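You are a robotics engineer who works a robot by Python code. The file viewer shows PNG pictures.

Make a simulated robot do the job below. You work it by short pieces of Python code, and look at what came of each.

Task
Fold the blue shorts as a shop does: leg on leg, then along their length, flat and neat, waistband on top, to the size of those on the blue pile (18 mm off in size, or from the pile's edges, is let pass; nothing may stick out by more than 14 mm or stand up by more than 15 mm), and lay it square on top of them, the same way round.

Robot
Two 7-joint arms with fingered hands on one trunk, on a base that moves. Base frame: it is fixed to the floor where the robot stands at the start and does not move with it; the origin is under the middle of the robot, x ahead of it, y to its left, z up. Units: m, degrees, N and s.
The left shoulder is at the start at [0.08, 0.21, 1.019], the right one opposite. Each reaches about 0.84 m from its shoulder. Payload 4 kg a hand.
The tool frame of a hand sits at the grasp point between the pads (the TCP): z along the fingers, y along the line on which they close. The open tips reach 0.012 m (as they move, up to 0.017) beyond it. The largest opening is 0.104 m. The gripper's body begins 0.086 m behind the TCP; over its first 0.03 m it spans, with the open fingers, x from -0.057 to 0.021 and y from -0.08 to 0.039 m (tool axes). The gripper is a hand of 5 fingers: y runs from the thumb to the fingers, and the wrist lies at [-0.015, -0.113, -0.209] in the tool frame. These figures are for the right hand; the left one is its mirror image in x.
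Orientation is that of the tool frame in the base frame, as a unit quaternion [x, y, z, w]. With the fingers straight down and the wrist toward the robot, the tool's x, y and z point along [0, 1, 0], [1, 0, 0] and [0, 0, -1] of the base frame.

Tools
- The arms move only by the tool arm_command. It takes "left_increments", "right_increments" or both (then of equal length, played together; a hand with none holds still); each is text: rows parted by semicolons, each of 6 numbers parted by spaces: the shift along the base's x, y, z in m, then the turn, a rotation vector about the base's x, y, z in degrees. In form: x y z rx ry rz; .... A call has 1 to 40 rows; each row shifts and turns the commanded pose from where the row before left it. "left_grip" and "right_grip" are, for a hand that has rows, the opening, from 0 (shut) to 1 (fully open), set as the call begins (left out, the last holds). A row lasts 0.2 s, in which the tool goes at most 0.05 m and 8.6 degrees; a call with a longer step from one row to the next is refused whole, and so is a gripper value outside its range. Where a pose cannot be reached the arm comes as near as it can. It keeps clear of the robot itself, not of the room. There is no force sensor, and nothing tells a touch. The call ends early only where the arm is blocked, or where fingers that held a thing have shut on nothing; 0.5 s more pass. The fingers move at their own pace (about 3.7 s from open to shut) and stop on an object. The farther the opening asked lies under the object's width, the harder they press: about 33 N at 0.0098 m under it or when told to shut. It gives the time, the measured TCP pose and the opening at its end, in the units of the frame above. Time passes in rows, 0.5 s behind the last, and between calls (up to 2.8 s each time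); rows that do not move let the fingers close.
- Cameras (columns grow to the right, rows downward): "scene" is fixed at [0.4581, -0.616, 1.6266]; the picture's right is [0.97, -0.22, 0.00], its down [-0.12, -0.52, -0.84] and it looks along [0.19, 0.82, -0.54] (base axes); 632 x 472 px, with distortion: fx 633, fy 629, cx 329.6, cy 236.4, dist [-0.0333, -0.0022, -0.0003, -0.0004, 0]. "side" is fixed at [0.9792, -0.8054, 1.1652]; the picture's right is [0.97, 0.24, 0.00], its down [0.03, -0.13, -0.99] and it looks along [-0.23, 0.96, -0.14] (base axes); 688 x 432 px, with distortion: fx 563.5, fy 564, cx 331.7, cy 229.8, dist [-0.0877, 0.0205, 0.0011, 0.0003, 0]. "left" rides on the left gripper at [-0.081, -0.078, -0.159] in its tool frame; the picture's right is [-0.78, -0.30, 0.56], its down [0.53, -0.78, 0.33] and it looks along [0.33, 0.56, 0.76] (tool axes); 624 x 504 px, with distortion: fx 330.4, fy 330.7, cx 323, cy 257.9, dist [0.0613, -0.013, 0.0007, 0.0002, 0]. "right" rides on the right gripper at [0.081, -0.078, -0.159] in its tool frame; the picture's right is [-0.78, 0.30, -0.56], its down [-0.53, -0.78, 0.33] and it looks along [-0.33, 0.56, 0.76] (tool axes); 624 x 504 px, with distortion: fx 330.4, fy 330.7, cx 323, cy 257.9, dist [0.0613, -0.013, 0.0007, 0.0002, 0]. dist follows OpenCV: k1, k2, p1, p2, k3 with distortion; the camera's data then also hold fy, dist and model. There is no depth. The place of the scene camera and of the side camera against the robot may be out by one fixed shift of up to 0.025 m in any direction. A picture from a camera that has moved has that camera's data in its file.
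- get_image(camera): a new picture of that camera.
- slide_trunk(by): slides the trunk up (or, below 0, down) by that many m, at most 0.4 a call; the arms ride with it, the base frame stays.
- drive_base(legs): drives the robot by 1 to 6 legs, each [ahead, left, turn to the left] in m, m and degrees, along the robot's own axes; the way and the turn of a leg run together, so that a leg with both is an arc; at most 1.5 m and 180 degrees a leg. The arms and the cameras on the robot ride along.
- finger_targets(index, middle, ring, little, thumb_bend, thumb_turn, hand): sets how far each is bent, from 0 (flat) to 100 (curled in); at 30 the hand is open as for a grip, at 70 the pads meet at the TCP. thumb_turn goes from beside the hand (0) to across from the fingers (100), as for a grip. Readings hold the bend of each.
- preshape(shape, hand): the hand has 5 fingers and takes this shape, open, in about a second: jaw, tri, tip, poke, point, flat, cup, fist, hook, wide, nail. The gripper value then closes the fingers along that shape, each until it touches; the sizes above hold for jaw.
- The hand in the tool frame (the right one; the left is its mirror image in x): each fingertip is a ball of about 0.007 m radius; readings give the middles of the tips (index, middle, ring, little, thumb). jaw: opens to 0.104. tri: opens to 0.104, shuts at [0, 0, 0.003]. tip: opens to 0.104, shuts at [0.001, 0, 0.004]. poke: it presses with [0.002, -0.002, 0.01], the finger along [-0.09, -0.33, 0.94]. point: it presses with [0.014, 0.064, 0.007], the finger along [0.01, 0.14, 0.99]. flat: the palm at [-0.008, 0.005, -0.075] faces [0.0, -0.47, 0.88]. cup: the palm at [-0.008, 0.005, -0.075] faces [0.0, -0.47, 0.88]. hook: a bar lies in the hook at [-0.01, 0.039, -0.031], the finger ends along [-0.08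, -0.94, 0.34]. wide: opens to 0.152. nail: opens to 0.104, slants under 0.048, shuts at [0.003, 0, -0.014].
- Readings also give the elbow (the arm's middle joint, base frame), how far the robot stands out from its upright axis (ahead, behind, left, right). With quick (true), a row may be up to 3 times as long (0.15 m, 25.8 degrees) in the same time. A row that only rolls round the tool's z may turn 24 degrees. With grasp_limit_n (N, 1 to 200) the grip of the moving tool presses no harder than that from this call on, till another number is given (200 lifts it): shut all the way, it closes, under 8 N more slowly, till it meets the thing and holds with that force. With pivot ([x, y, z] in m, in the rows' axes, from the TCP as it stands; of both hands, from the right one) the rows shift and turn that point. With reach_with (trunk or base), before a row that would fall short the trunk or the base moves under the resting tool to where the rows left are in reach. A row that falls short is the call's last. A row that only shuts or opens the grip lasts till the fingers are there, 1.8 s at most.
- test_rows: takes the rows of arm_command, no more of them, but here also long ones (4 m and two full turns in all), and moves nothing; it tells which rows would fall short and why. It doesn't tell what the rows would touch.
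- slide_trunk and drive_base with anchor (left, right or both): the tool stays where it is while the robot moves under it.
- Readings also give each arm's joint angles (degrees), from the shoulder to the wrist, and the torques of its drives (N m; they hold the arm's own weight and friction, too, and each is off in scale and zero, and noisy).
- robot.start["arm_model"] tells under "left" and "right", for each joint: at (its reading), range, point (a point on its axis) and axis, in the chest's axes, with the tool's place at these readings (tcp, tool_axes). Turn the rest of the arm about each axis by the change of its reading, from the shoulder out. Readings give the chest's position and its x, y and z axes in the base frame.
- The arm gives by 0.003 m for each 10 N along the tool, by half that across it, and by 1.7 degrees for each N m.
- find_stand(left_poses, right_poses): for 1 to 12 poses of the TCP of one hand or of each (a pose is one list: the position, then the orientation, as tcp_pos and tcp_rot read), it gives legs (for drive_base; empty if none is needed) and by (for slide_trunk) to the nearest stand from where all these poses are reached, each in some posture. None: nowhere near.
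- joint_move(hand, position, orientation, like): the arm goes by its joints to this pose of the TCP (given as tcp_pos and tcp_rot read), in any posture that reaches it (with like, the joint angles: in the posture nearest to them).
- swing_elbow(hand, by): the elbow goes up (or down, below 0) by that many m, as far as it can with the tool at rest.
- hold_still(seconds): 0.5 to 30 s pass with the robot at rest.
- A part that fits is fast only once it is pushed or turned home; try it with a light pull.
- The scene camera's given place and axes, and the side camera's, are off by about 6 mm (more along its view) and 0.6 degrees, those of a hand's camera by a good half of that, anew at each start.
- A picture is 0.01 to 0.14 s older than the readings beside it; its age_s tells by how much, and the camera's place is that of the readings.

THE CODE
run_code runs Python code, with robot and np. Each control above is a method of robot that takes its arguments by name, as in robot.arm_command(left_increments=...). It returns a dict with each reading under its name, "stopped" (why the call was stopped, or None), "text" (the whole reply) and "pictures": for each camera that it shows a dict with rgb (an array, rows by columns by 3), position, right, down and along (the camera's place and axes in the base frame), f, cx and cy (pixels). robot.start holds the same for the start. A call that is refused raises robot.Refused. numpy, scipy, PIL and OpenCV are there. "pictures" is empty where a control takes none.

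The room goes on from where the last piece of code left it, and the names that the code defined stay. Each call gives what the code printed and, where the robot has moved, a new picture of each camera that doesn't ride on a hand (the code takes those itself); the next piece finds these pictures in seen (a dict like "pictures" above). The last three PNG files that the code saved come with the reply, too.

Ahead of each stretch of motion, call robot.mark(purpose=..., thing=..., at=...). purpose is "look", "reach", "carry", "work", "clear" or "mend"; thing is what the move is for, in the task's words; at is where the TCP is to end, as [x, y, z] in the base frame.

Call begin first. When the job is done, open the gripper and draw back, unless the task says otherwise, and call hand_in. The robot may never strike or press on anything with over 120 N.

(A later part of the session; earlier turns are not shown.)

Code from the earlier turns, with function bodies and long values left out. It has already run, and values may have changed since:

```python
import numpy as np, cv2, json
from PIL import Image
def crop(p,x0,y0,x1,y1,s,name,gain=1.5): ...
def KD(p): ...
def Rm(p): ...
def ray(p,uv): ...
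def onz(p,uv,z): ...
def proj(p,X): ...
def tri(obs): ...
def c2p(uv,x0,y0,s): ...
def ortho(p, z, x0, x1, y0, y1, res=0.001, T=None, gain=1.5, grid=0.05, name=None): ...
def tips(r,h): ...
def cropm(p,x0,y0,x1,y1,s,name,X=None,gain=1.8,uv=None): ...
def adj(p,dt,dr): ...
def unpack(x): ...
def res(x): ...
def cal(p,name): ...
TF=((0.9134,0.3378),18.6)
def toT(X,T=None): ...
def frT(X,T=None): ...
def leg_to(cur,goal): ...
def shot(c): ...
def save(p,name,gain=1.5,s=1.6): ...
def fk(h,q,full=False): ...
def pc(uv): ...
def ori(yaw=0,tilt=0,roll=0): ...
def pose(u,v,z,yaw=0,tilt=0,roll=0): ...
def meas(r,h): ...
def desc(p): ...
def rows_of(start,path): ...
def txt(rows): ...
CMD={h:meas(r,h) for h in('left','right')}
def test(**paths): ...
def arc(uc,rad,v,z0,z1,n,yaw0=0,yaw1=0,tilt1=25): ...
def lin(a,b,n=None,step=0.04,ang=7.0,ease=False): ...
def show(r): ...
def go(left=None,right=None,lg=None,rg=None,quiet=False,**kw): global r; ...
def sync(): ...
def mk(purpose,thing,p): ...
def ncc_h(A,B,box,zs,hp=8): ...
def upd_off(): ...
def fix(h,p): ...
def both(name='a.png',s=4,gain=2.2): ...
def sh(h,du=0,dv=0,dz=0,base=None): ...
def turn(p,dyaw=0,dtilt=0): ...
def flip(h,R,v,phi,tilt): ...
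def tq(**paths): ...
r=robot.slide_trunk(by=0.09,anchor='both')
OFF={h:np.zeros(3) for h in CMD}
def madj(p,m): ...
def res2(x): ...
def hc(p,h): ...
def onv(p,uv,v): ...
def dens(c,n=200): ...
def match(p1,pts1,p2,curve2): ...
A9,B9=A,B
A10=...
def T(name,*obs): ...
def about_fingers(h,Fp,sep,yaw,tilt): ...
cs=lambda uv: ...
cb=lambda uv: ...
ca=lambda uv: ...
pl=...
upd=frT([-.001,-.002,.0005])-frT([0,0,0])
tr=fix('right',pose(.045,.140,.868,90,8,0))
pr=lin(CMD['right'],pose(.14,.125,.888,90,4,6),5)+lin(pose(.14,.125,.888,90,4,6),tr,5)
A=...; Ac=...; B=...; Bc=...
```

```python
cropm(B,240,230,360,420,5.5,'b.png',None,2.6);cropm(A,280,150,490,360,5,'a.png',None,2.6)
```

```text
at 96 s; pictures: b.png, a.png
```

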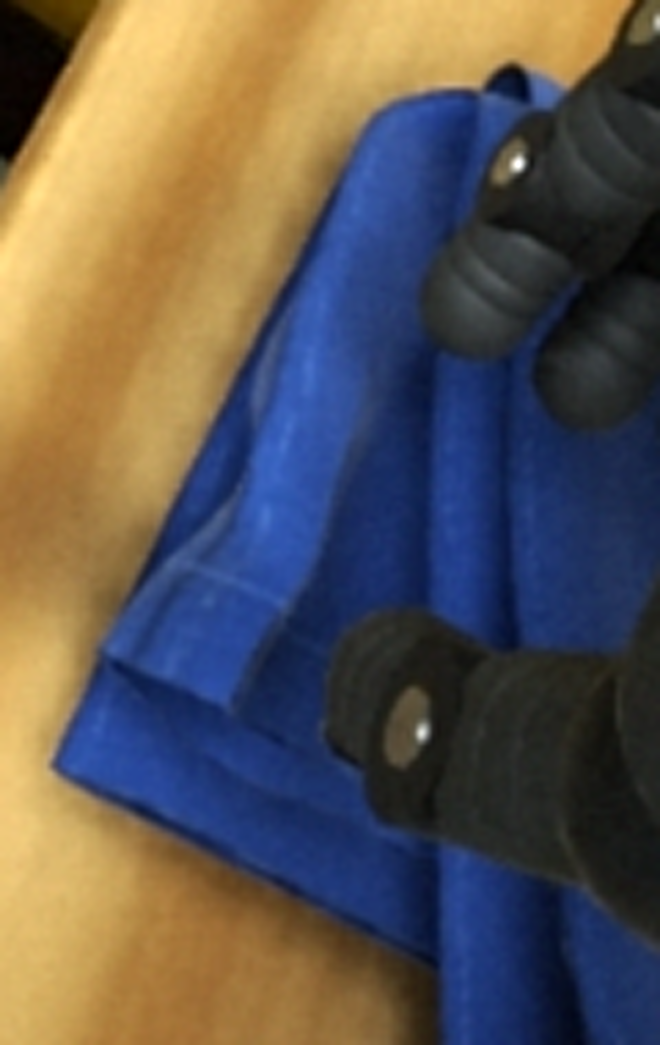

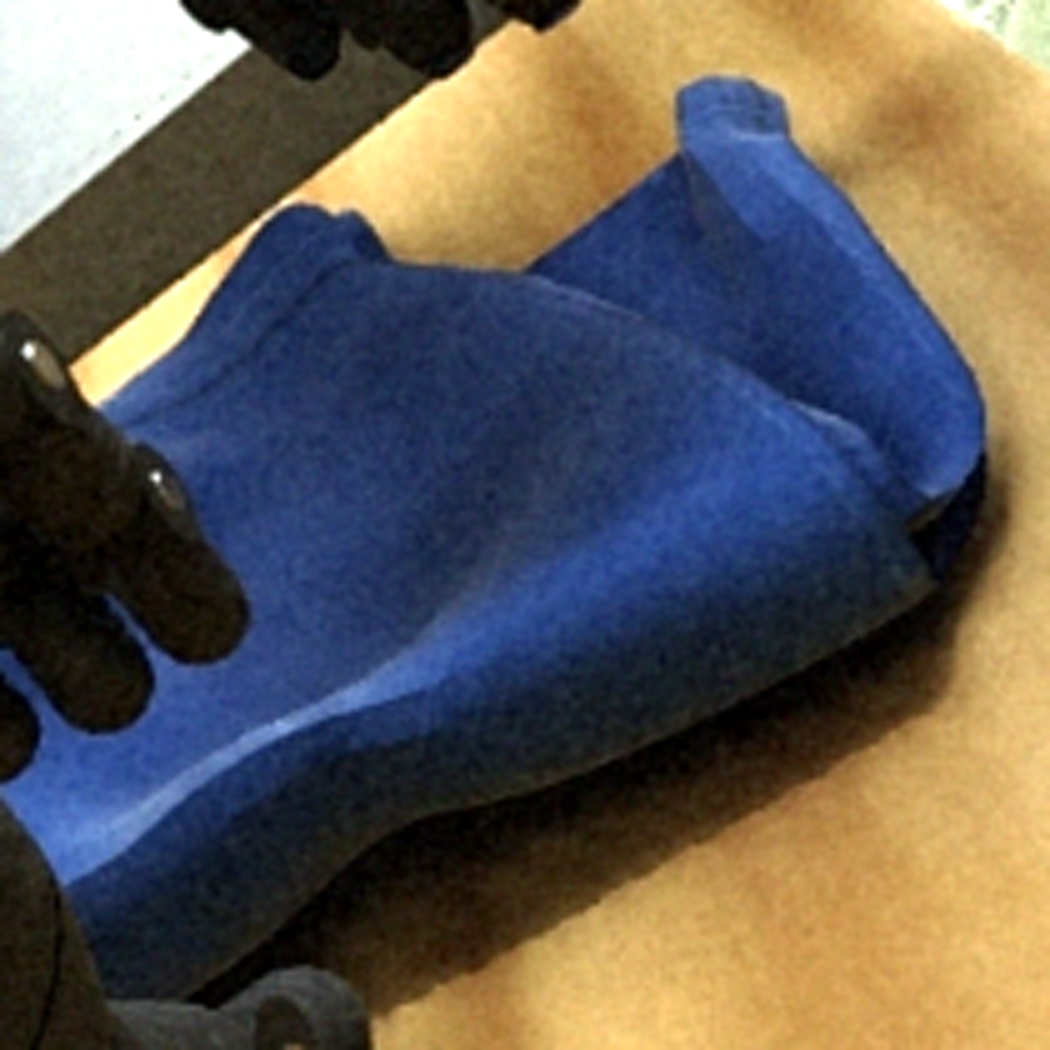

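```python
cb=lambda uv:c2p(uv,240,230,5.5);ca=lambda uv:c2p(uv,280,150,5)
T('knob inner top',(Bc,cb((232,710))),(Ac,ca((680,90))))
T('knob outer',(Bc,cb((105,655))),(Ac,ca((783,100))))
T('stitch',(Bc,cb((285,607))),(Ac,ca((690,132))))
print('low hem',toT(onz(Bc,[cb((53,766)),cb((435,965))],0.803)),'inner hem',toT(onz(Bc,[cb((330,760)),cb((430,845))],0.806)))
T('fold outer',(Bc,cb((488,85))),(Ac,ca((932,575))))
print('fold bottom silhouette',toT(onz(Ac,[ca(q) for q in[(200,995),(300,905),(400,825),(560,775),(750,690),(930,592)]],0.808)))
```

```text
knob inner top [0.0458 0.1295 0.8211] [0.0011 0.0011]
knob outer [0.0327 0.1336 0.8093] [0.0009 0.0009]
stitch [0.0489 0.1447 0.8209] [0.0007 0.0007]
low hem [[0.0348 0.1211 0.803 ]
 [0.0943 0.1205 0.803 ]] inner hem [[0.0695 0.1368 0.806 ]
 [0.0875 0.133  0.806 ]]
fold outer [0.0608 0.2557 0.8101] [0.0005 0.0005]
fold bottom silhouette [[0.1758 0.25   0.808 ]
 [0.1566 0.245  0.808 ]
 [0.138  0.2418 0.808 ]
 [0.1131 0.2501 0.808 ]
 [0.0858 0.2547 0.808 ]
 [0.0616 0.2561 0.808 ]]
at 96 s; pictures: none, as the robot has not moved
```

```python
upd_off()
p=lin(CMD['right'],fix('right',pose(.042,.134,.838,90,28)),4)+[fix('right',pose(.042,.135,.828,90,28)),fix('right',pose(.042,.137,.8245,90,28))]
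p2=[fix('right',pose(.042,v,z,90,28)) for v,z in[(.140,.8235),(.142,.8215),(.143,.820),(.1435,.819),(.1435,.8185),(.1435,.8185),(.1435,.8185)]]
if tq(right=p+p2):
    go(right=p,quiet=True);print(toT(tips(r,'right')))
    B=shot('right');b1=cropm(B,240,230,400,420,4,None,None,2.6)
    go(right=p2,rg=0,grasp_limit_n=8);print(toT(tips(r,'right')))
    A,B=shot('left'),shot('right')
    Image.fromarray(np.hstack([b1,cropm(B,240,230,400,420,4,None,None,2.6)])).save('b.png');cropm(A,280,150,490,360,5,'a.png',None,2.6)
```

```text
every row is in reach
[[0.0357 0.1586 0.831 ]
 [0.0532 0.1573 0.8315]
 [0.0697 0.1564 0.8355]
 [0.0856 0.1525 0.8464]
 [0.0424 0.1186 0.8119]]
t 99.6 stopped None
left [  0.1422   0.2697   0.85   -92.2563  25.0014   0.1475] err [-0.8  0.7  1.4] w 0.0414 bend [54.0, 55.0, 55.0, 55.0, 53.0, 100.0] elbow [-0.09   0.561  1.12 ]
    q [41.5, 75.2, -111.8, 67.2, -26.9, 65.3, 73.0] tq [0.56, 11.88, 4.67, 1.32, 0.99, 0.37, 0.02]
right [ 0.0421  0.1432  0.8187 90.1692 27.8809 -0.1554] err [-1.2 -1.8  1. ] w 0.0 bend [68.0, 71.0, 72.0, 72.0, 70.0, 100.0] elbow [-0.242 -0.056  0.902]
    q [45.8, -14.2, -35.7, 107.2, 56.8, -91.9, -85.1] tq [-0.32, 0.96, -1.18, 6.19, 0.76, 0.02, -0.12]
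[[0.0344 0.1499 0.817 ]
 [0.0526 0.1484 0.8159]
 [0.0703 0.1438 0.8184]
 [0.0847 0.1389 0.8306]
 [0.0414 0.1398 0.8126]]
at 100 s; pictures: scene, side, b.png, a.png
```

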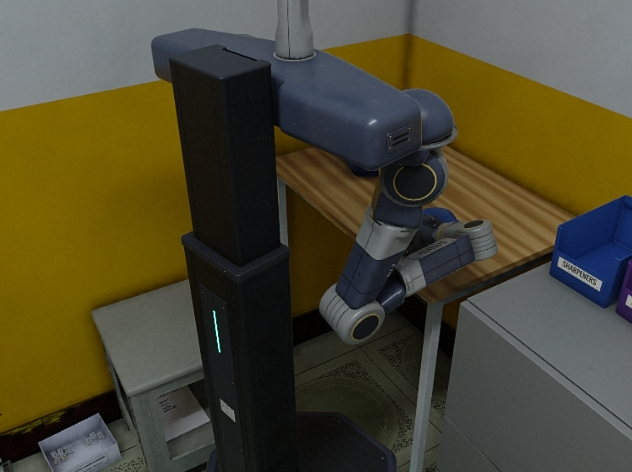

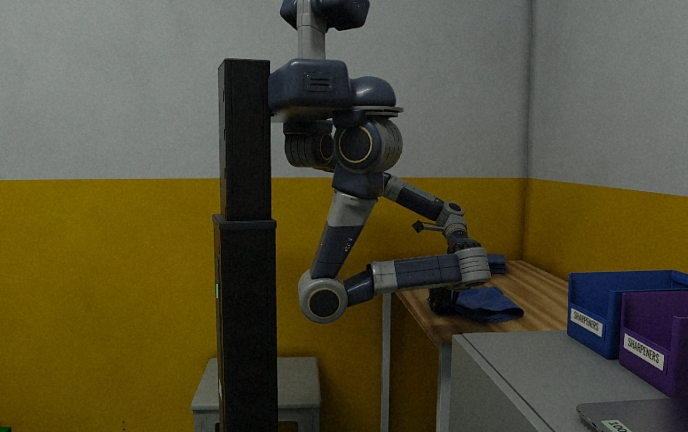

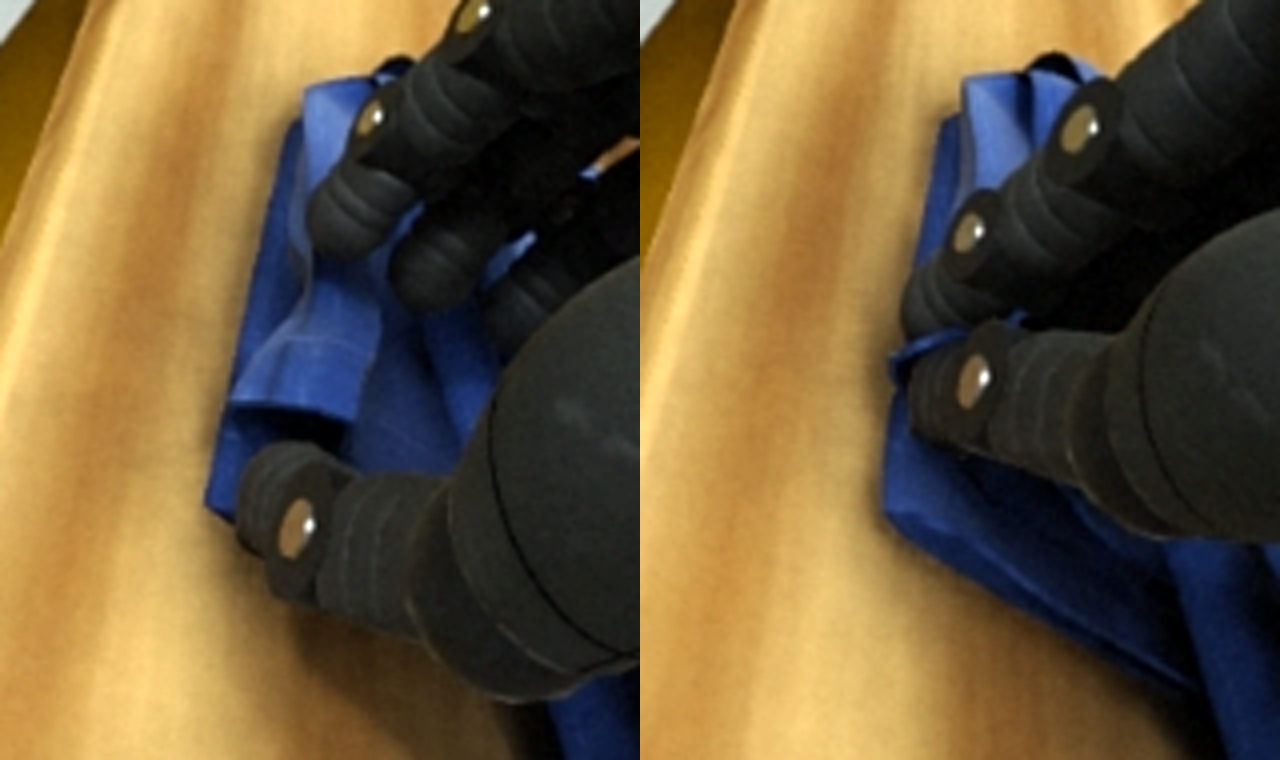

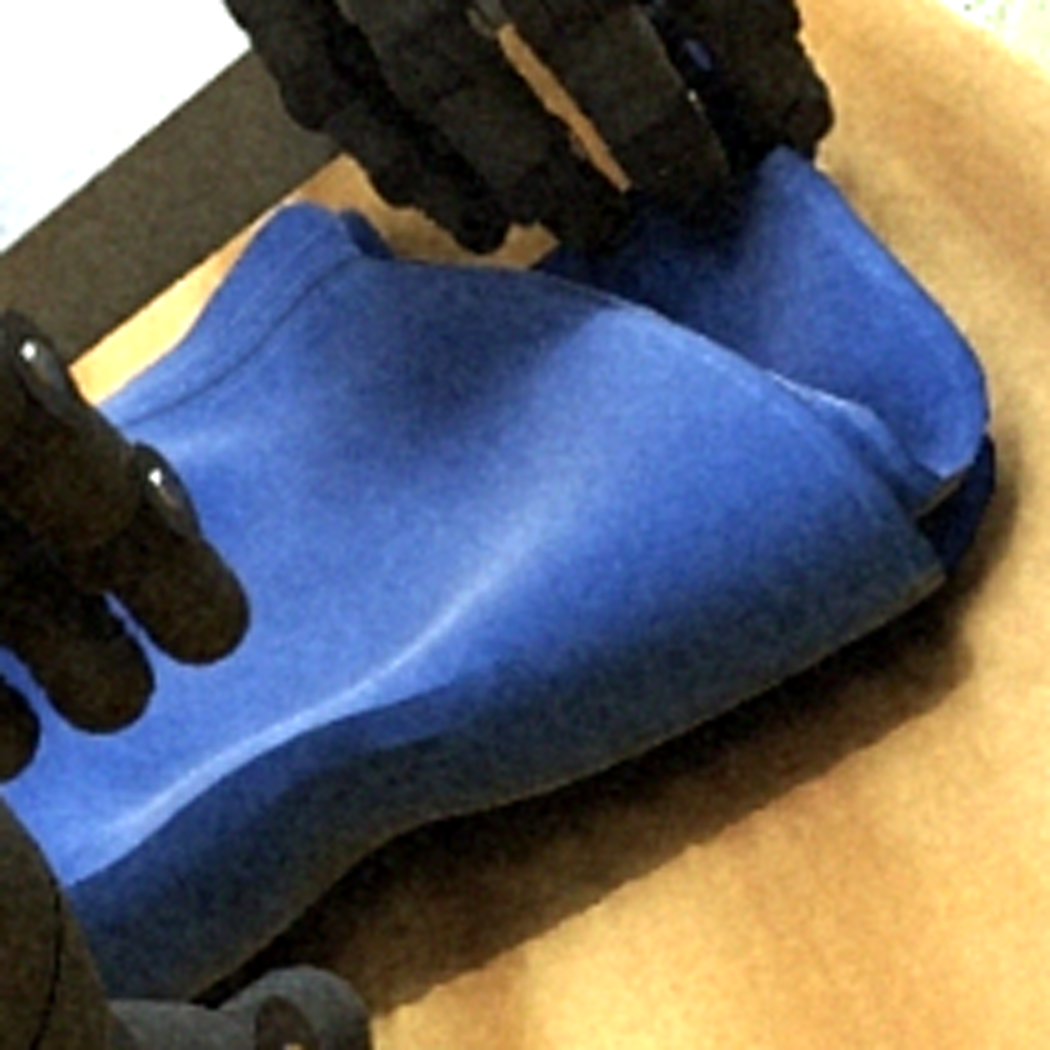

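```python
p=[sh('right',du=.008*s,dv=-.028*s,dz=.004*min(1,s*4)) for s in(.08,.22,.4,.58,.76,.91,1)]
go(right=p)
A,B=shot('left'),shot('right');Ac,Bc=hc(A,'left'),hc(B,'right')
save(B,'b.png',2.4);cropm(A,280,150,490,360,5,'a.png',None,2.6)
```

```text
t 101.3 stopped None
left [  0.1421   0.2697   0.85   -92.2563  25.0014   0.1475] err [-0.9  0.7  1.4] w 0.0414 bend [54.0, 55.0, 55.0, 55.0, 53.0, 100.0] elbow [-0.09   0.561  1.12 ]
    q [41.5, 75.2, -111.8, 67.2, -26.9, 65.2, 73.0] tq [0.48, 11.96, 4.62, 1.34, 0.99, 0.38, 0.02]
right [ 0.0503  0.1152  0.8223 90.0451 27.8855 -0.1247] err [-1.  -1.8  0.6] w 0.0 bend [68.0, 71.0, 72.0, 72.0, 70.0, 100.0] elbow [-0.231 -0.058  0.899]
    q [47.4, -12.0, -32.1, 107.0, 59.2, -96.9, -86.0] tq [0.44, 1.71, -0.64, 6.72, 1.01, -0.02, -0.15]
at 101 s; pictures: scene, side, b.png, a.png
```

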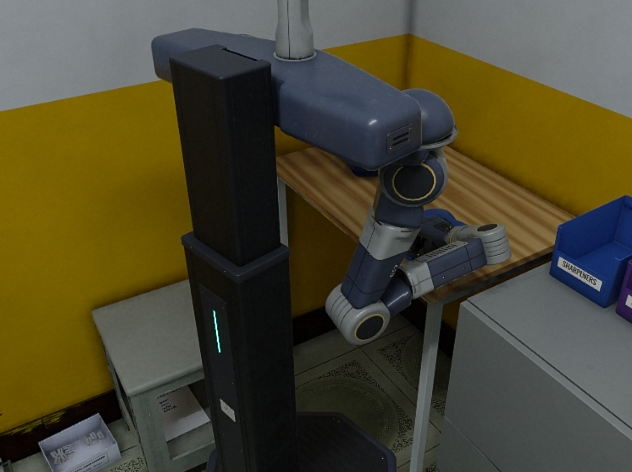

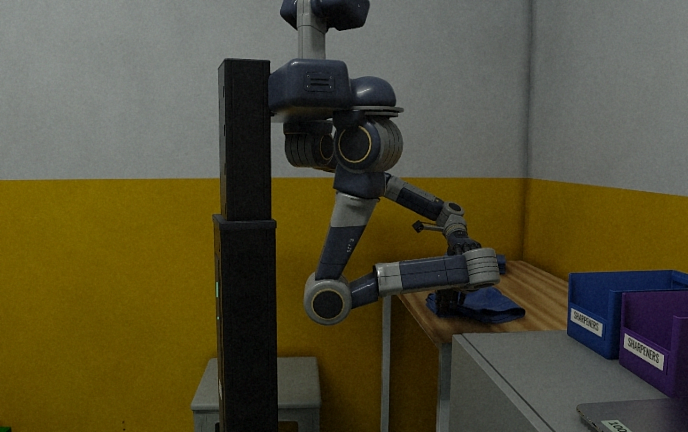

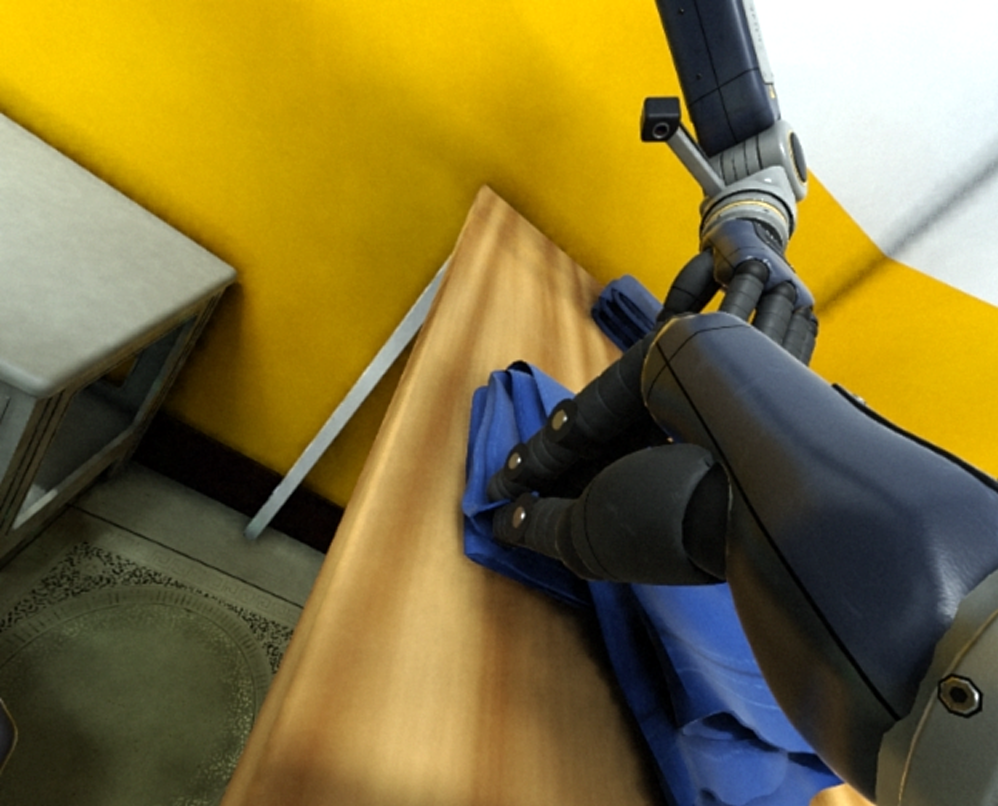

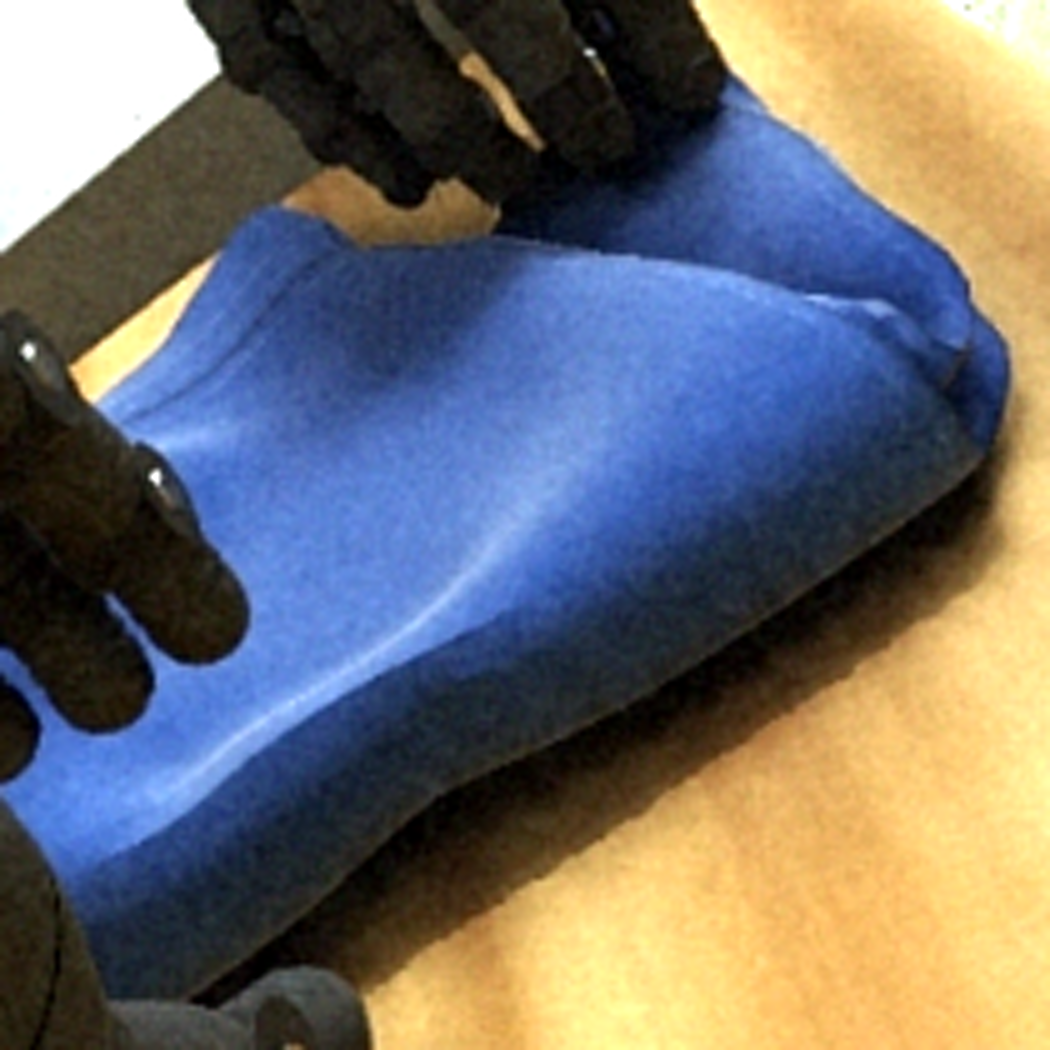

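```python
cropm(B,270,215,430,400,5.5,'b.png',None,2.8)
print('low hem',toT(onz(Bc,[pc((465,556)),pc((590,610))],0.803)))
print('fold bottom silhouette',toT(onz(Ac,[ca(q) for q in[(200,995),(330,885),(440,795),(600,718),(800,590),(985,455)]],0.808)))
print('top wo',toT(onz(Bc,[pc((680,733))],0.818)))
```

```text
low hem [[0.0401 0.1023 0.803 ]
 [0.1015 0.1101 0.803 ]]
fold bottom silhouette [[0.1761 0.2494 0.808 ]
 [0.1514 0.2441 0.808 ]
 [0.1311 0.2403 0.808 ]
 [0.1053 0.244  0.808 ]
 [0.0744 0.2431 0.808 ]
 [0.0467 0.2395 0.808 ]]
top wo [[0.1196 0.064  0.818 ]]
at 101 s; pictures: b.png
```

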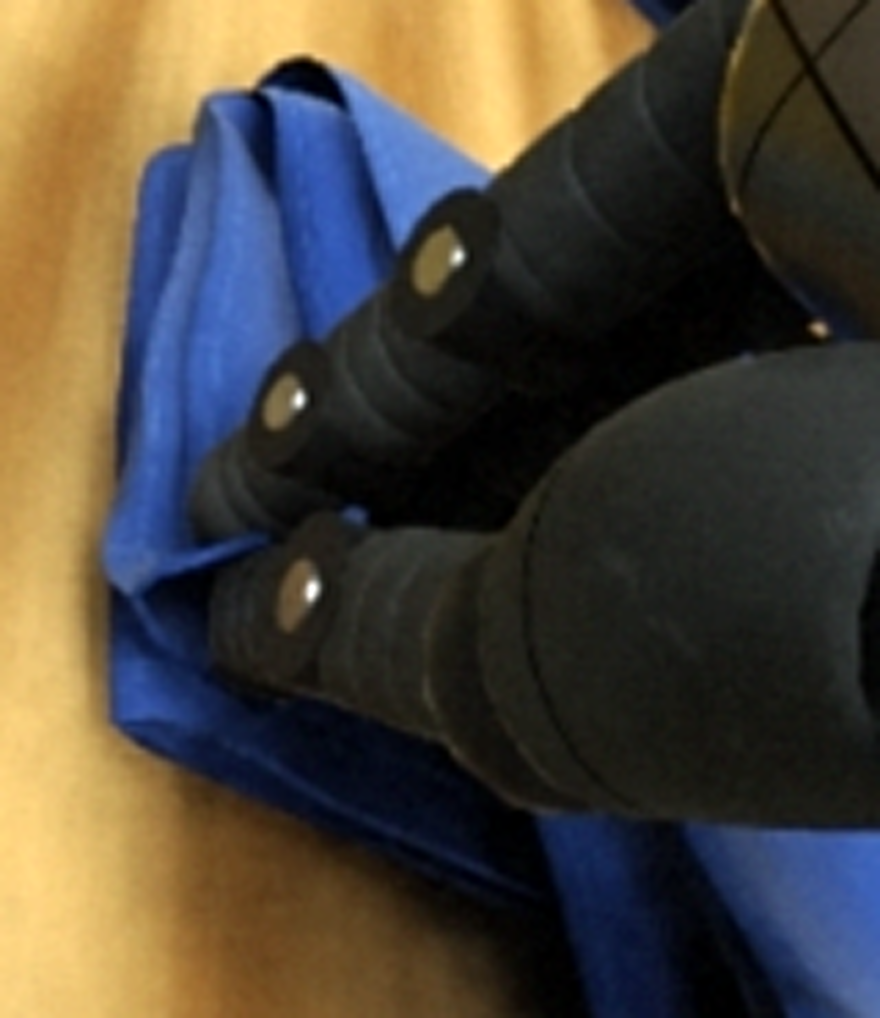

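```python
pr=[sh('right',dv=v,dz=z) for v,z in[(-.001,.001),(-.003,.002),(-.007,.003),(-.013,.004),(-.020,.006),(-.026,.012),(-.030,.024),(-.032,.040)]]
upd_off()
pr+=lin(pr[-1],pose(.215,.095,.885,90,10,0),7,ease=True)
pl=[CMD['left']]*3+lin(CMD['left'],pose(.205,.275,.875,-90,12),8)
mk('mend','folded blue shorts: straighten the centre edge',pr[-1])
if tq(left=pl+[pl[-1]]*4,right=pr):
    go(left=pl,right=pr,rg=.26,lg=.12)
    A,B=shot('left'),shot('right');A14,B14=A,B
    Ac,Bc=hc(A,'left'),hc(B,'right')
    save(B,'b.png',2.2);save(A,'a.png',2.2)
    ortho(Bc,0.818,0.0,0.3,0.0,0.3,0.0004,TF,gain=2.4,name='c.png')
```

```text
every row is in reach
t 104.8 stopped None
left [  0.2048   0.2756   0.8764 -90.0945  11.9795   0.025 ] err [-0.2  0.6  1.4] w 0.0132 bend [66.0, 65.0, 65.0, 65.0, 65.0, 100.0] elbow [-0.041  0.533  1.172]
    q [30.8, 85.4, -112.2, 61.1, -29.4, 62.8, 84.0] tq [0.62, 13.86, 4.71, 0.04, 0.87, 0.14, 0.01]
right [ 0.2139  0.0926  0.8857 90.1284  9.9781 -0.1341] err [-1.1 -2.4  0.7] w 0.0297 bend [60.0, 60.0, 60.0, 60.0, 58.0, 100.0] elbow [-0.018 -0.162  0.933]
    q [32.6, 34.5, -37.8, 87.7, 65.2, -91.9, -58.0] tq [-0.17, 11.85, 1.54, 6.24, 0.72, 0.34, -0.1]
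at 105 s; pictures: scene, side, b.png, a.png, c.png
```

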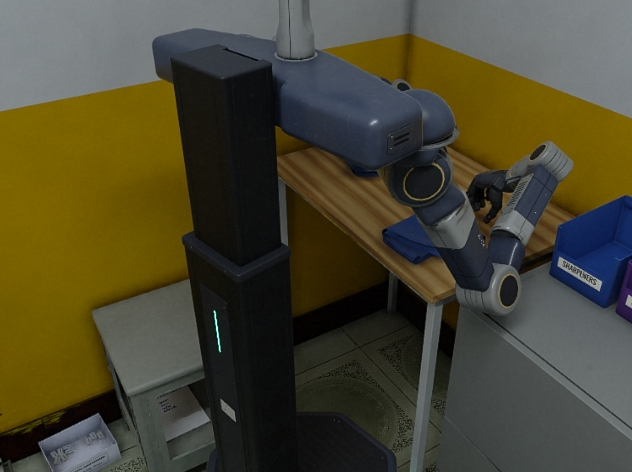

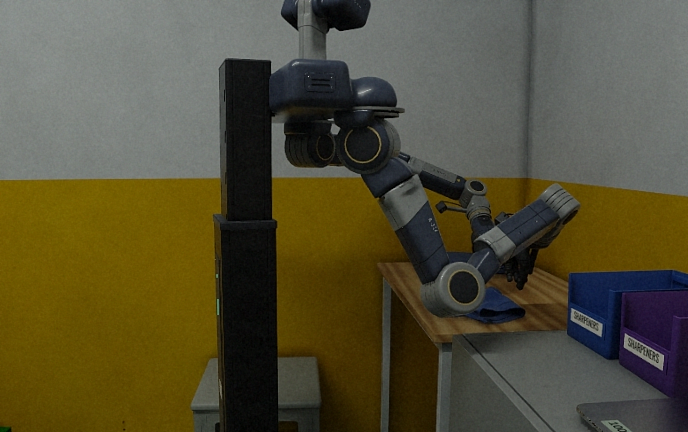

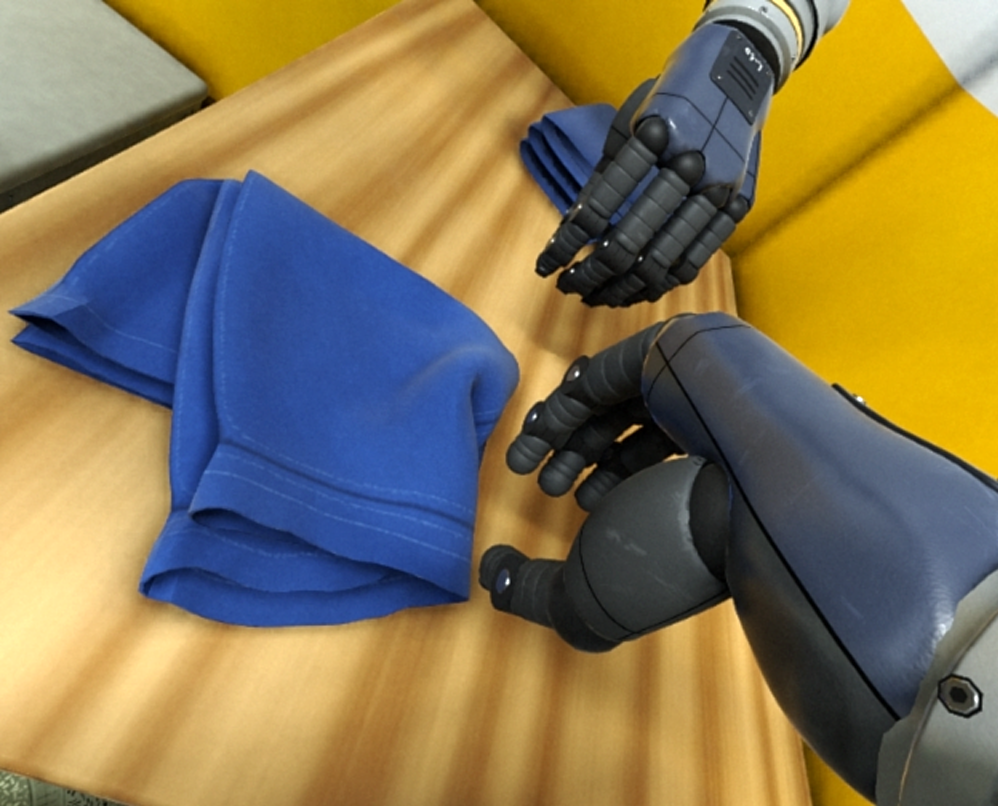

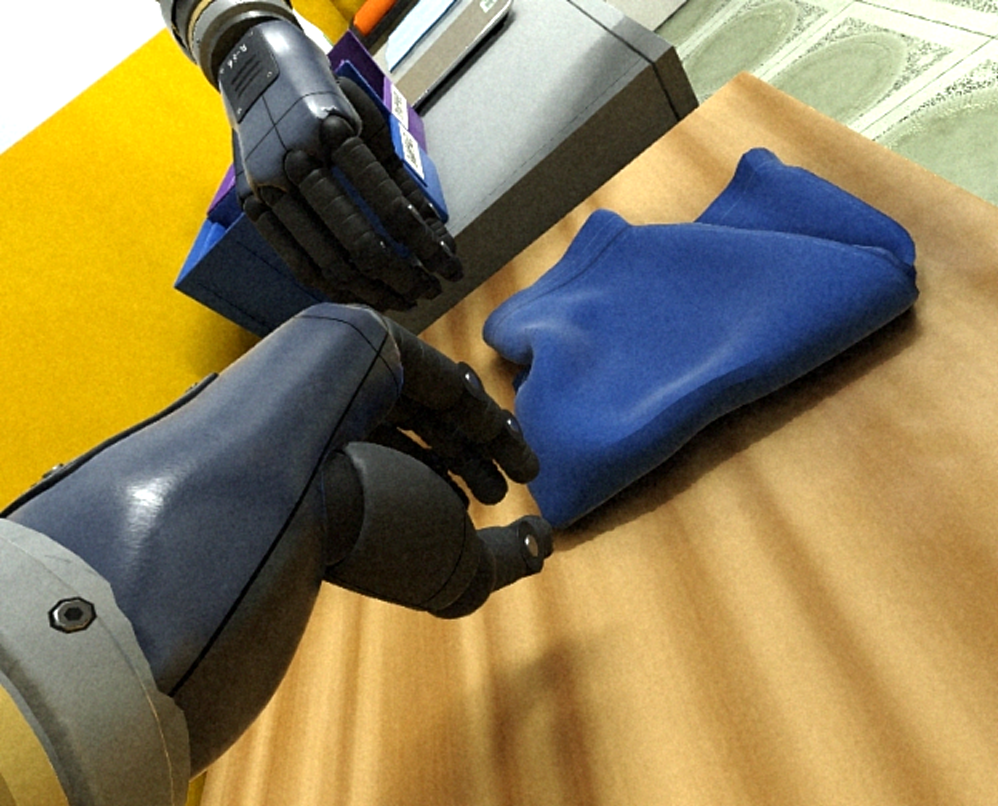

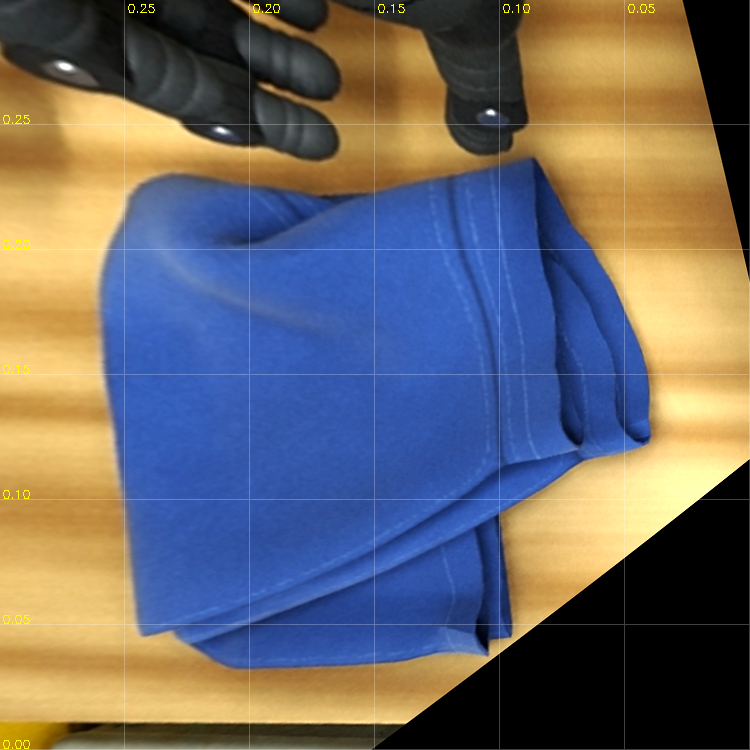

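```python
T('bin top corner',(hc(A9,'left'),pc((470,82))),(hc(A10,'left'),pc((290,172))))
upd_off()
tl=fix('left',pose(.203,.243,.8215,-90,6));tr=fix('right',pose(.211,.099,.8145,90,2))
pl=lin(CMD['left'],sh('left',dz=.026,base=tl),3)+[sh('left',dz=z,base=tl) for z in(.016,.008,.003,0,0)]
pr=lin(CMD['right'],sh('right',dz=.026,base=tr),3)+[sh('right',dz=z,base=tr) for z in(.018,.011,.005,.001,0)]
mk('mend','folded blue shorts: straighten the centre edge',sh('right',dv=-.026,base=tr))
if tq(left=pl,right=pr):
    go(left=pl,right=pr,rg=.08)
    print(toT(tips(r,'left')),toT(tips(r,'right')))
    A,B=shot('left'),shot('right')
    save(B,'b.png',2.2);save(A,'a.png',2.2)
```

```text
bin top corner [ 0.2394 -0.1089  0.9428] [0.0009 0.0009]
every row is in reach
t 106.9 stopped None
left [  0.2028   0.2426   0.8219 -90.1582   5.8985  -0.1449] err [-0.4  0.2  1.8] w 0.0132 bend [65.0, 65.0, 65.0, 65.0, 65.0, 100.0] elbow [-0.018  0.505  1.158]
    q [24.0, 82.3, -116.7, 60.5, -33.7, 54.2, 87.3] tq [0.57, 13.6, 4.11, -0.3, 0.54, 0.12, -0.01]
right [ 0.2108  0.0994  0.8157 90.0405  2.335   0.0811] err [-1.3 -1.9  1.9] w 0.0086 bend [70.0, 70.0, 70.0, 70.0, 67.0, 100.0] elbow [-0.03  -0.152  0.924]
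    q [30.2, 31.1, -42.2, 82.2, 56.1, -86.6, -60.8] tq [0.04, 10.82, 1.2, 5.58, 0.26, 0.18, -0.12]
[[0.196  0.2286 0.8191]
 [0.2134 0.2285 0.8197]
 [0.2307 0.2287 0.8225]
 [0.245  0.2279 0.8348]
 [0.2027 0.2561 0.8171]] [[0.2044 0.1078 0.8126]
 [0.2223 0.1072 0.8135]
 [0.2382 0.105  0.8159]
 [0.2534 0.1073 0.8279]
 [0.2096 0.0955 0.8149]]
at 107 s; pictures: scene, side, b.png, a.png
```

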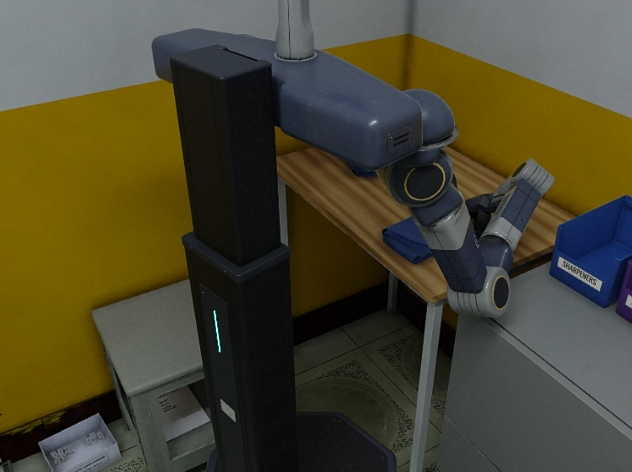

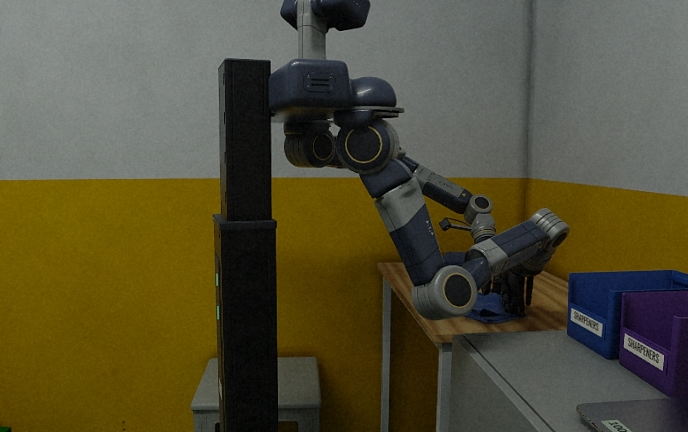

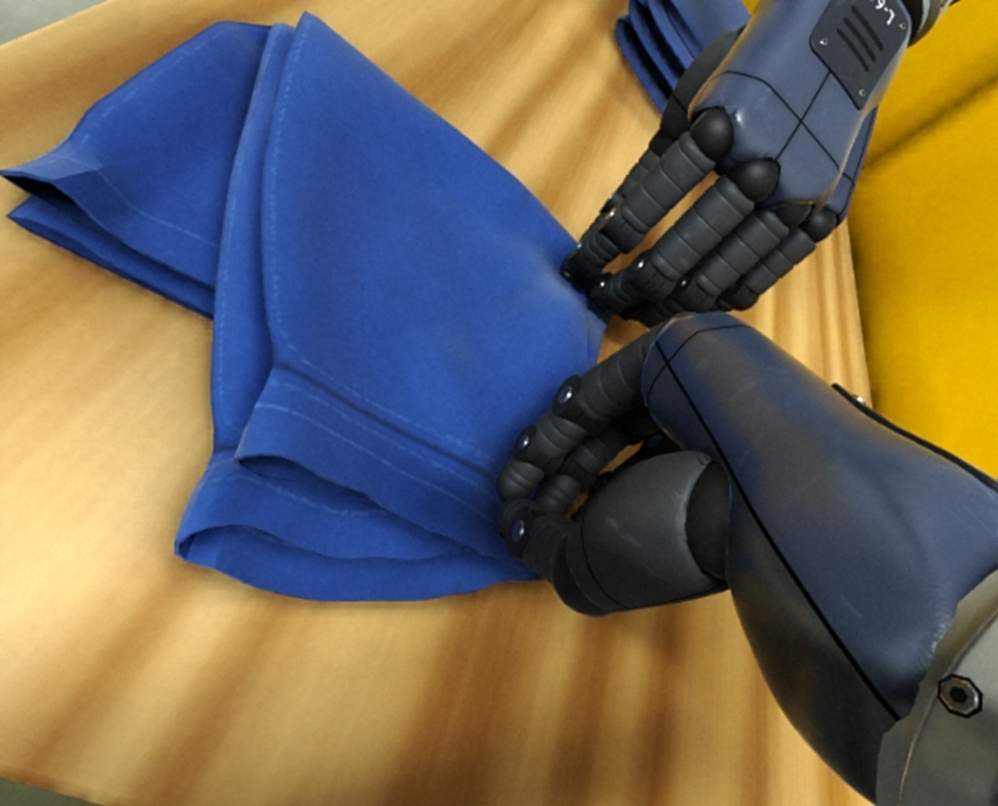

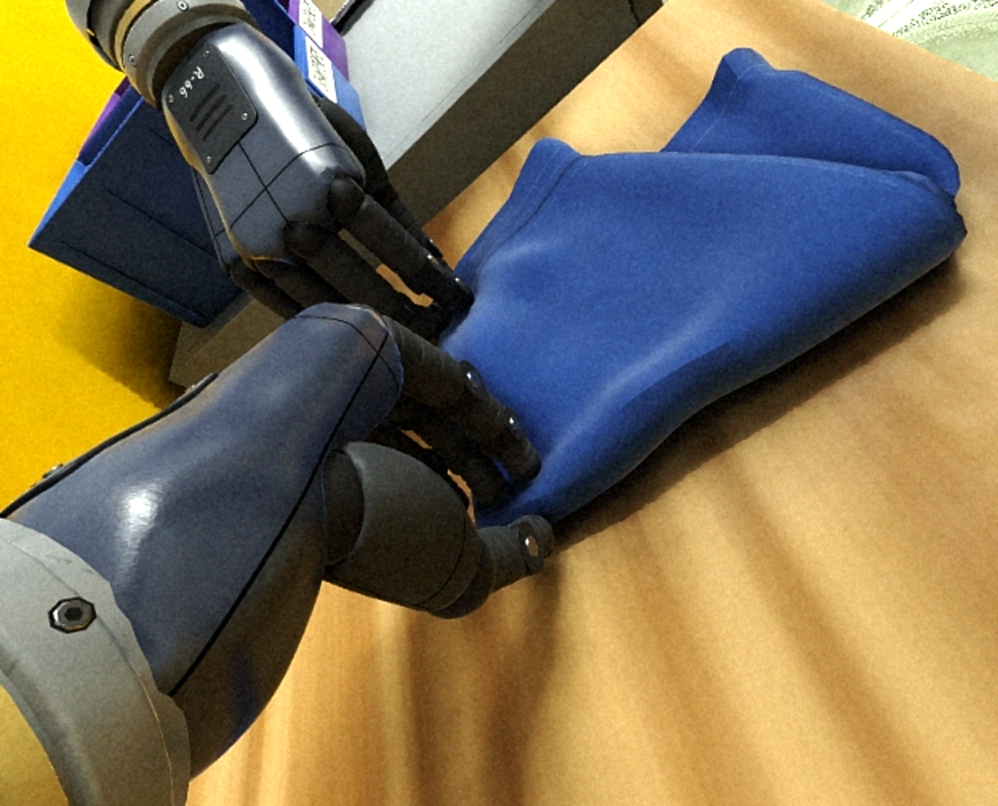

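```python
show(r)
for h in ('left','right'): print(h, desc(CMD[h]))
ps=cal(shot('scene'),'scene'); pl=hc(shot('left'),'left'); pr=hc(shot('right'),'right')
save(pl,'l.png',1.0); save(pr,'r.png',1.0)
ortho(ps,0.808,-0.02,0.32,-0.05,0.33,0.0005,TF,gain=1.3,name='o.png')
```

```text
t 106.9 stopped None
left [  0.2028   0.2426   0.8219 -90.1582   5.8985  -0.1449] err [-0.4  0.2  1.8] w 0.0132 bend [65.0, 65.0, 65.0, 65.0, 65.0, 100.0] elbow [-0.018  0.505  1.158]
    q [24.0, 82.3, -116.7, 60.5, -33.7, 54.2, 87.3] tq [0.57, 13.6, 4.11, -0.3, 0.54, 0.12, -0.01]
right [ 0.2108  0.0994  0.8157 90.0405  2.335   0.0811] err [-1.3 -1.9  1.9] w 0.0086 bend [70.0, 70.0, 70.0, 70.0, 67.0, 100.0] elbow [-0.03  -0.152  0.924]
    q [30.2, 31.1, -42.2, 82.2, 56.1, -86.6, -60.8] tq [0.04, 10.82, 1.2, 5.58, 0.26, 0.18, -0.12]
left [  0.2032   0.2424   0.8201 -90.       6.       0.    ]
right [ 0.2121  0.1014  0.8138 90.      2.      0.    ]
at 107 s; pictures: l.png, r.png, o.png
```

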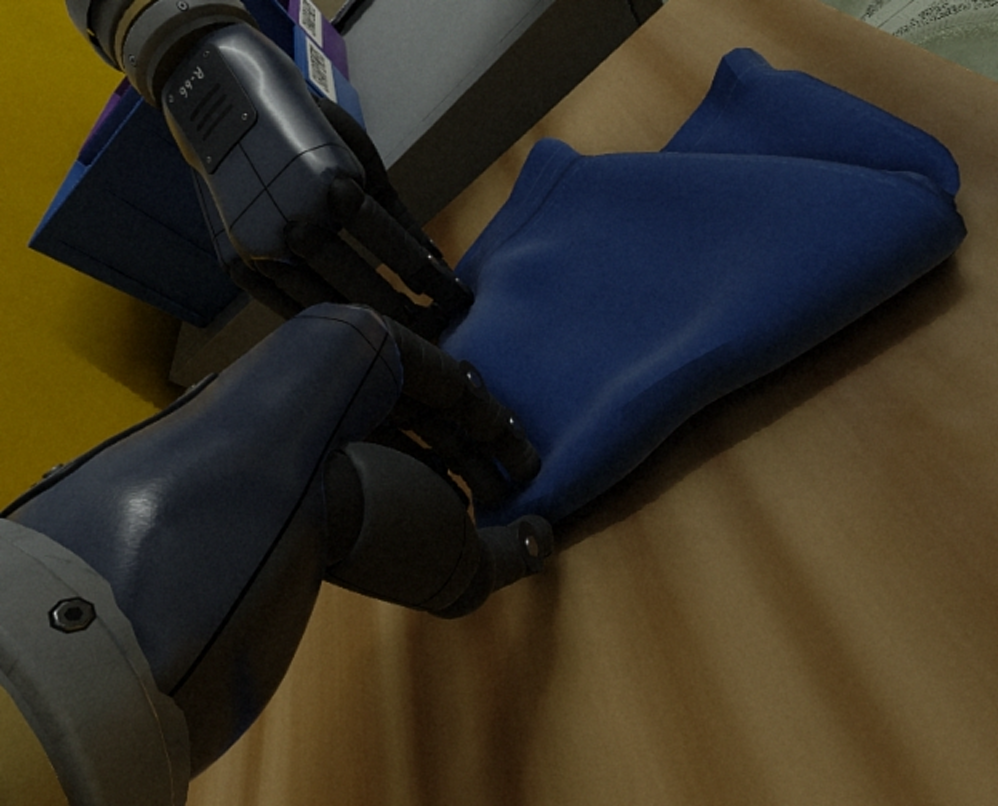

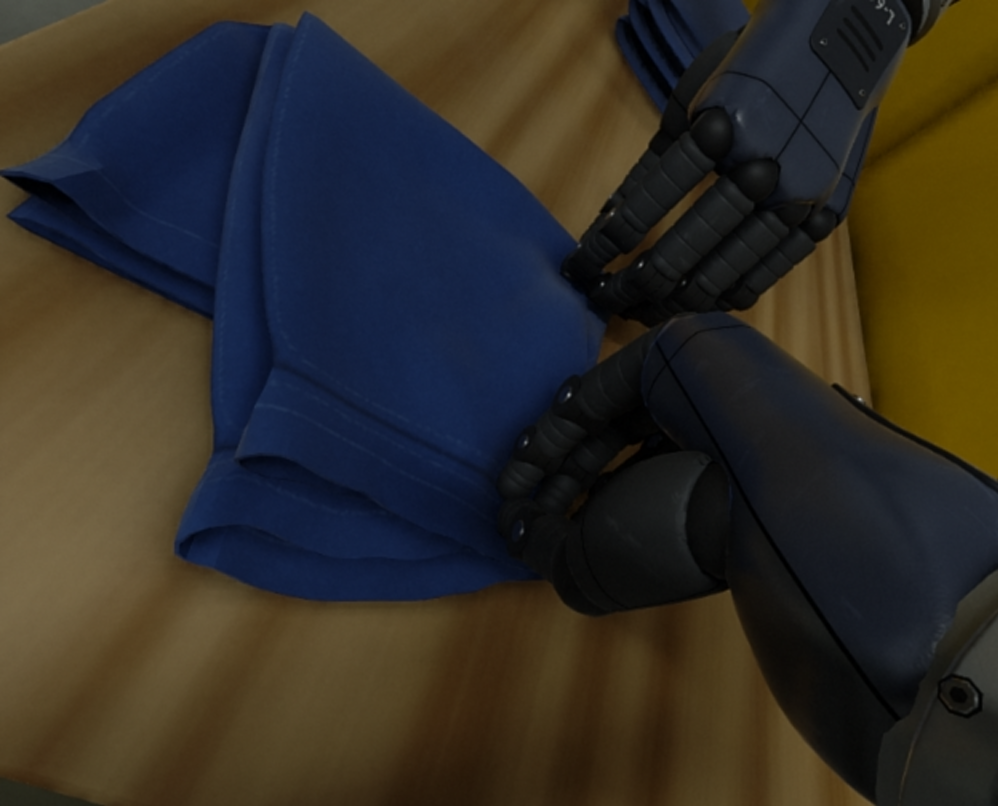

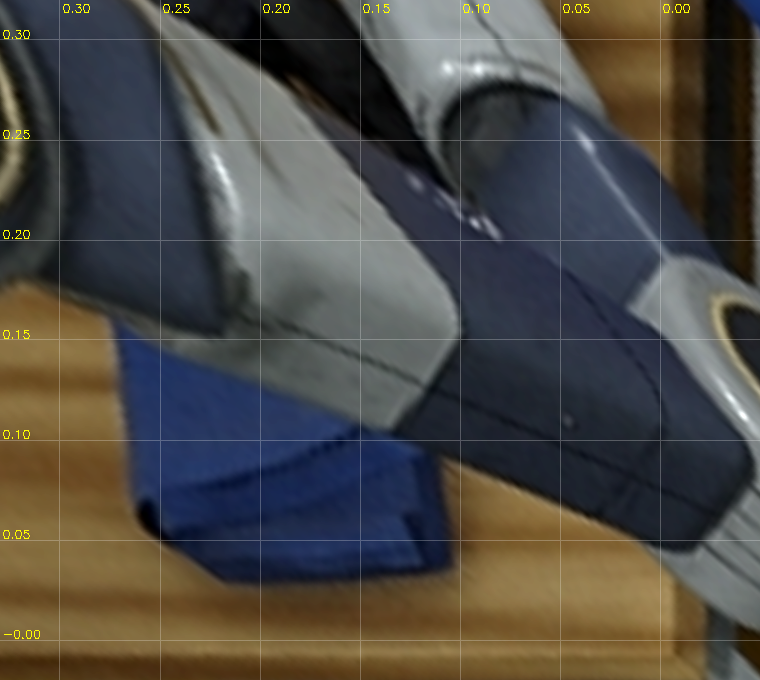

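```python
Lp=sh('left',dz=-0.003)
R0=sh('right',dz=-0.001)
R1=sh('right',du=0.002,dv=-0.016,dz=-0.0015)
pL=[Lp]*4; pR=[R0]+lin(R0,R1,3)
print(tq(left=pL,right=pR))
mk('mend','blue shorts',R1)
go(left=pL,right=pR)
pl=hc(shot('left'),'left'); pr=hc(shot('right'),'right')
save(pl,'l.png',1.4); save(pr,'r.png',1.4)
```

```text
every row is in reach
True
t 108.2 stopped None
Traceback (most recent call last):
  File "code74", line 7, in <module>
    go(left=pL,right=pR)
    ~~^^^^^^^^^^^^^^^^^^
  File "code14", line 25, in go
    if not quiet: show(r)
                  ~~~~^^^
  File "code14", line 12, in show
    m=meas(r,h);print(h,desc(m).round(4),'err',((toT(m[0])-toT(CMD[h][0]))*1000).round(1),'w',r[h+'_gripper_width'],'bend',r[h+'_bend'],'elbow',toT(r[h+'_elbow']).round(3))
                        ~~~~^^^
  File "code13", line 9, in desc
    M=(Ro.from_euler('z',-TF[1],degrees=True)*p[1]*Ro.from_matrix(R0).inv()).as_euler('ZYX',degrees=True)
                                                   ~~~~~~~~~~~~~~^^^^
ValueError: setting an array element with a sequence. The requested array has an inhomogeneous shape after 1 dimensions. The detected shape was (2,) + inhomogeneous part.
at 108 s; pictures: scene, side
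```

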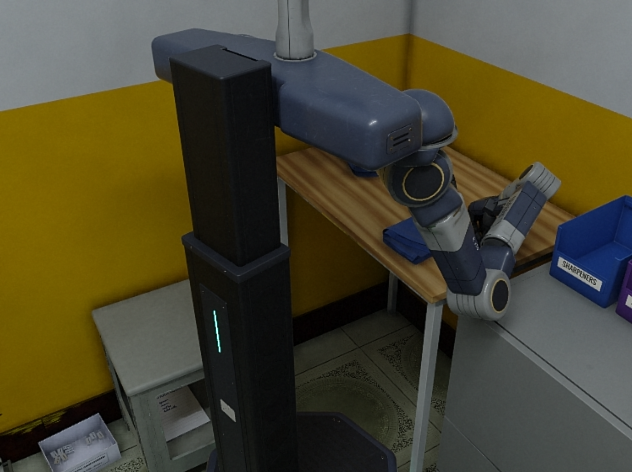

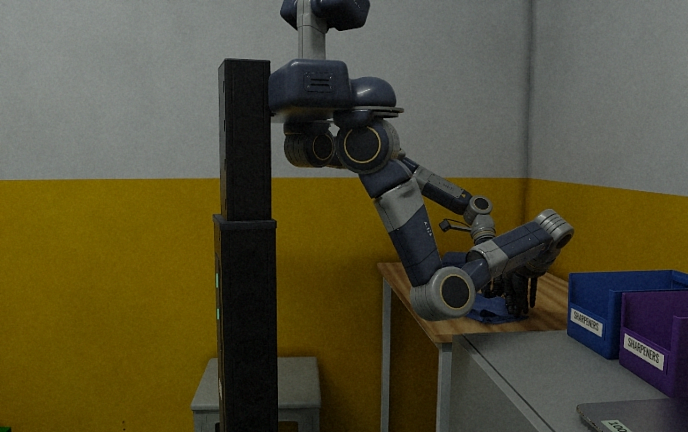

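```python
R0=np.array([[0,1,0],[1,0,0],[0,0,-1.]])
show(r)
pl=hc(shot('left'),'left'); pr=hc(shot('right'),'right')
save(pl,'l.png',1.4); save(pr,'r.png',1.4)
```

```text
t 108.2 stopped None
left [  0.2025   0.2426   0.8193 -90.0496   6.0287  -0.0557] err [-0.8  0.2  2.2] w 0.0132 bend [65.0, 65.0, 65.0, 65.0, 65.0, 100.0] elbow [-0.018  0.505  1.156]
    q [24.0, 82.0, -116.7, 60.3, -33.7, 54.1, 87.1] tq [0.62, 12.84, 3.38, -0.23, 0.27, 0.13, 0.0]
right [ 0.2127  0.0841  0.8158 90.0627  2.6581 -0.0882] err [-1.3 -1.3  3.5] w 0.0064 bend [67.0, 69.0, 71.0, 71.0, 68.0, 100.0] elbow [-0.034 -0.156  0.923]
    q [32.3, 30.7, -41.6, 82.4, 56.5, -88.0, -63.0] tq [0.9, 9.91, 1.13, 4.47, -0.29, -0.18, -0.12]
at 108 s; pictures: l.png, r.png
```

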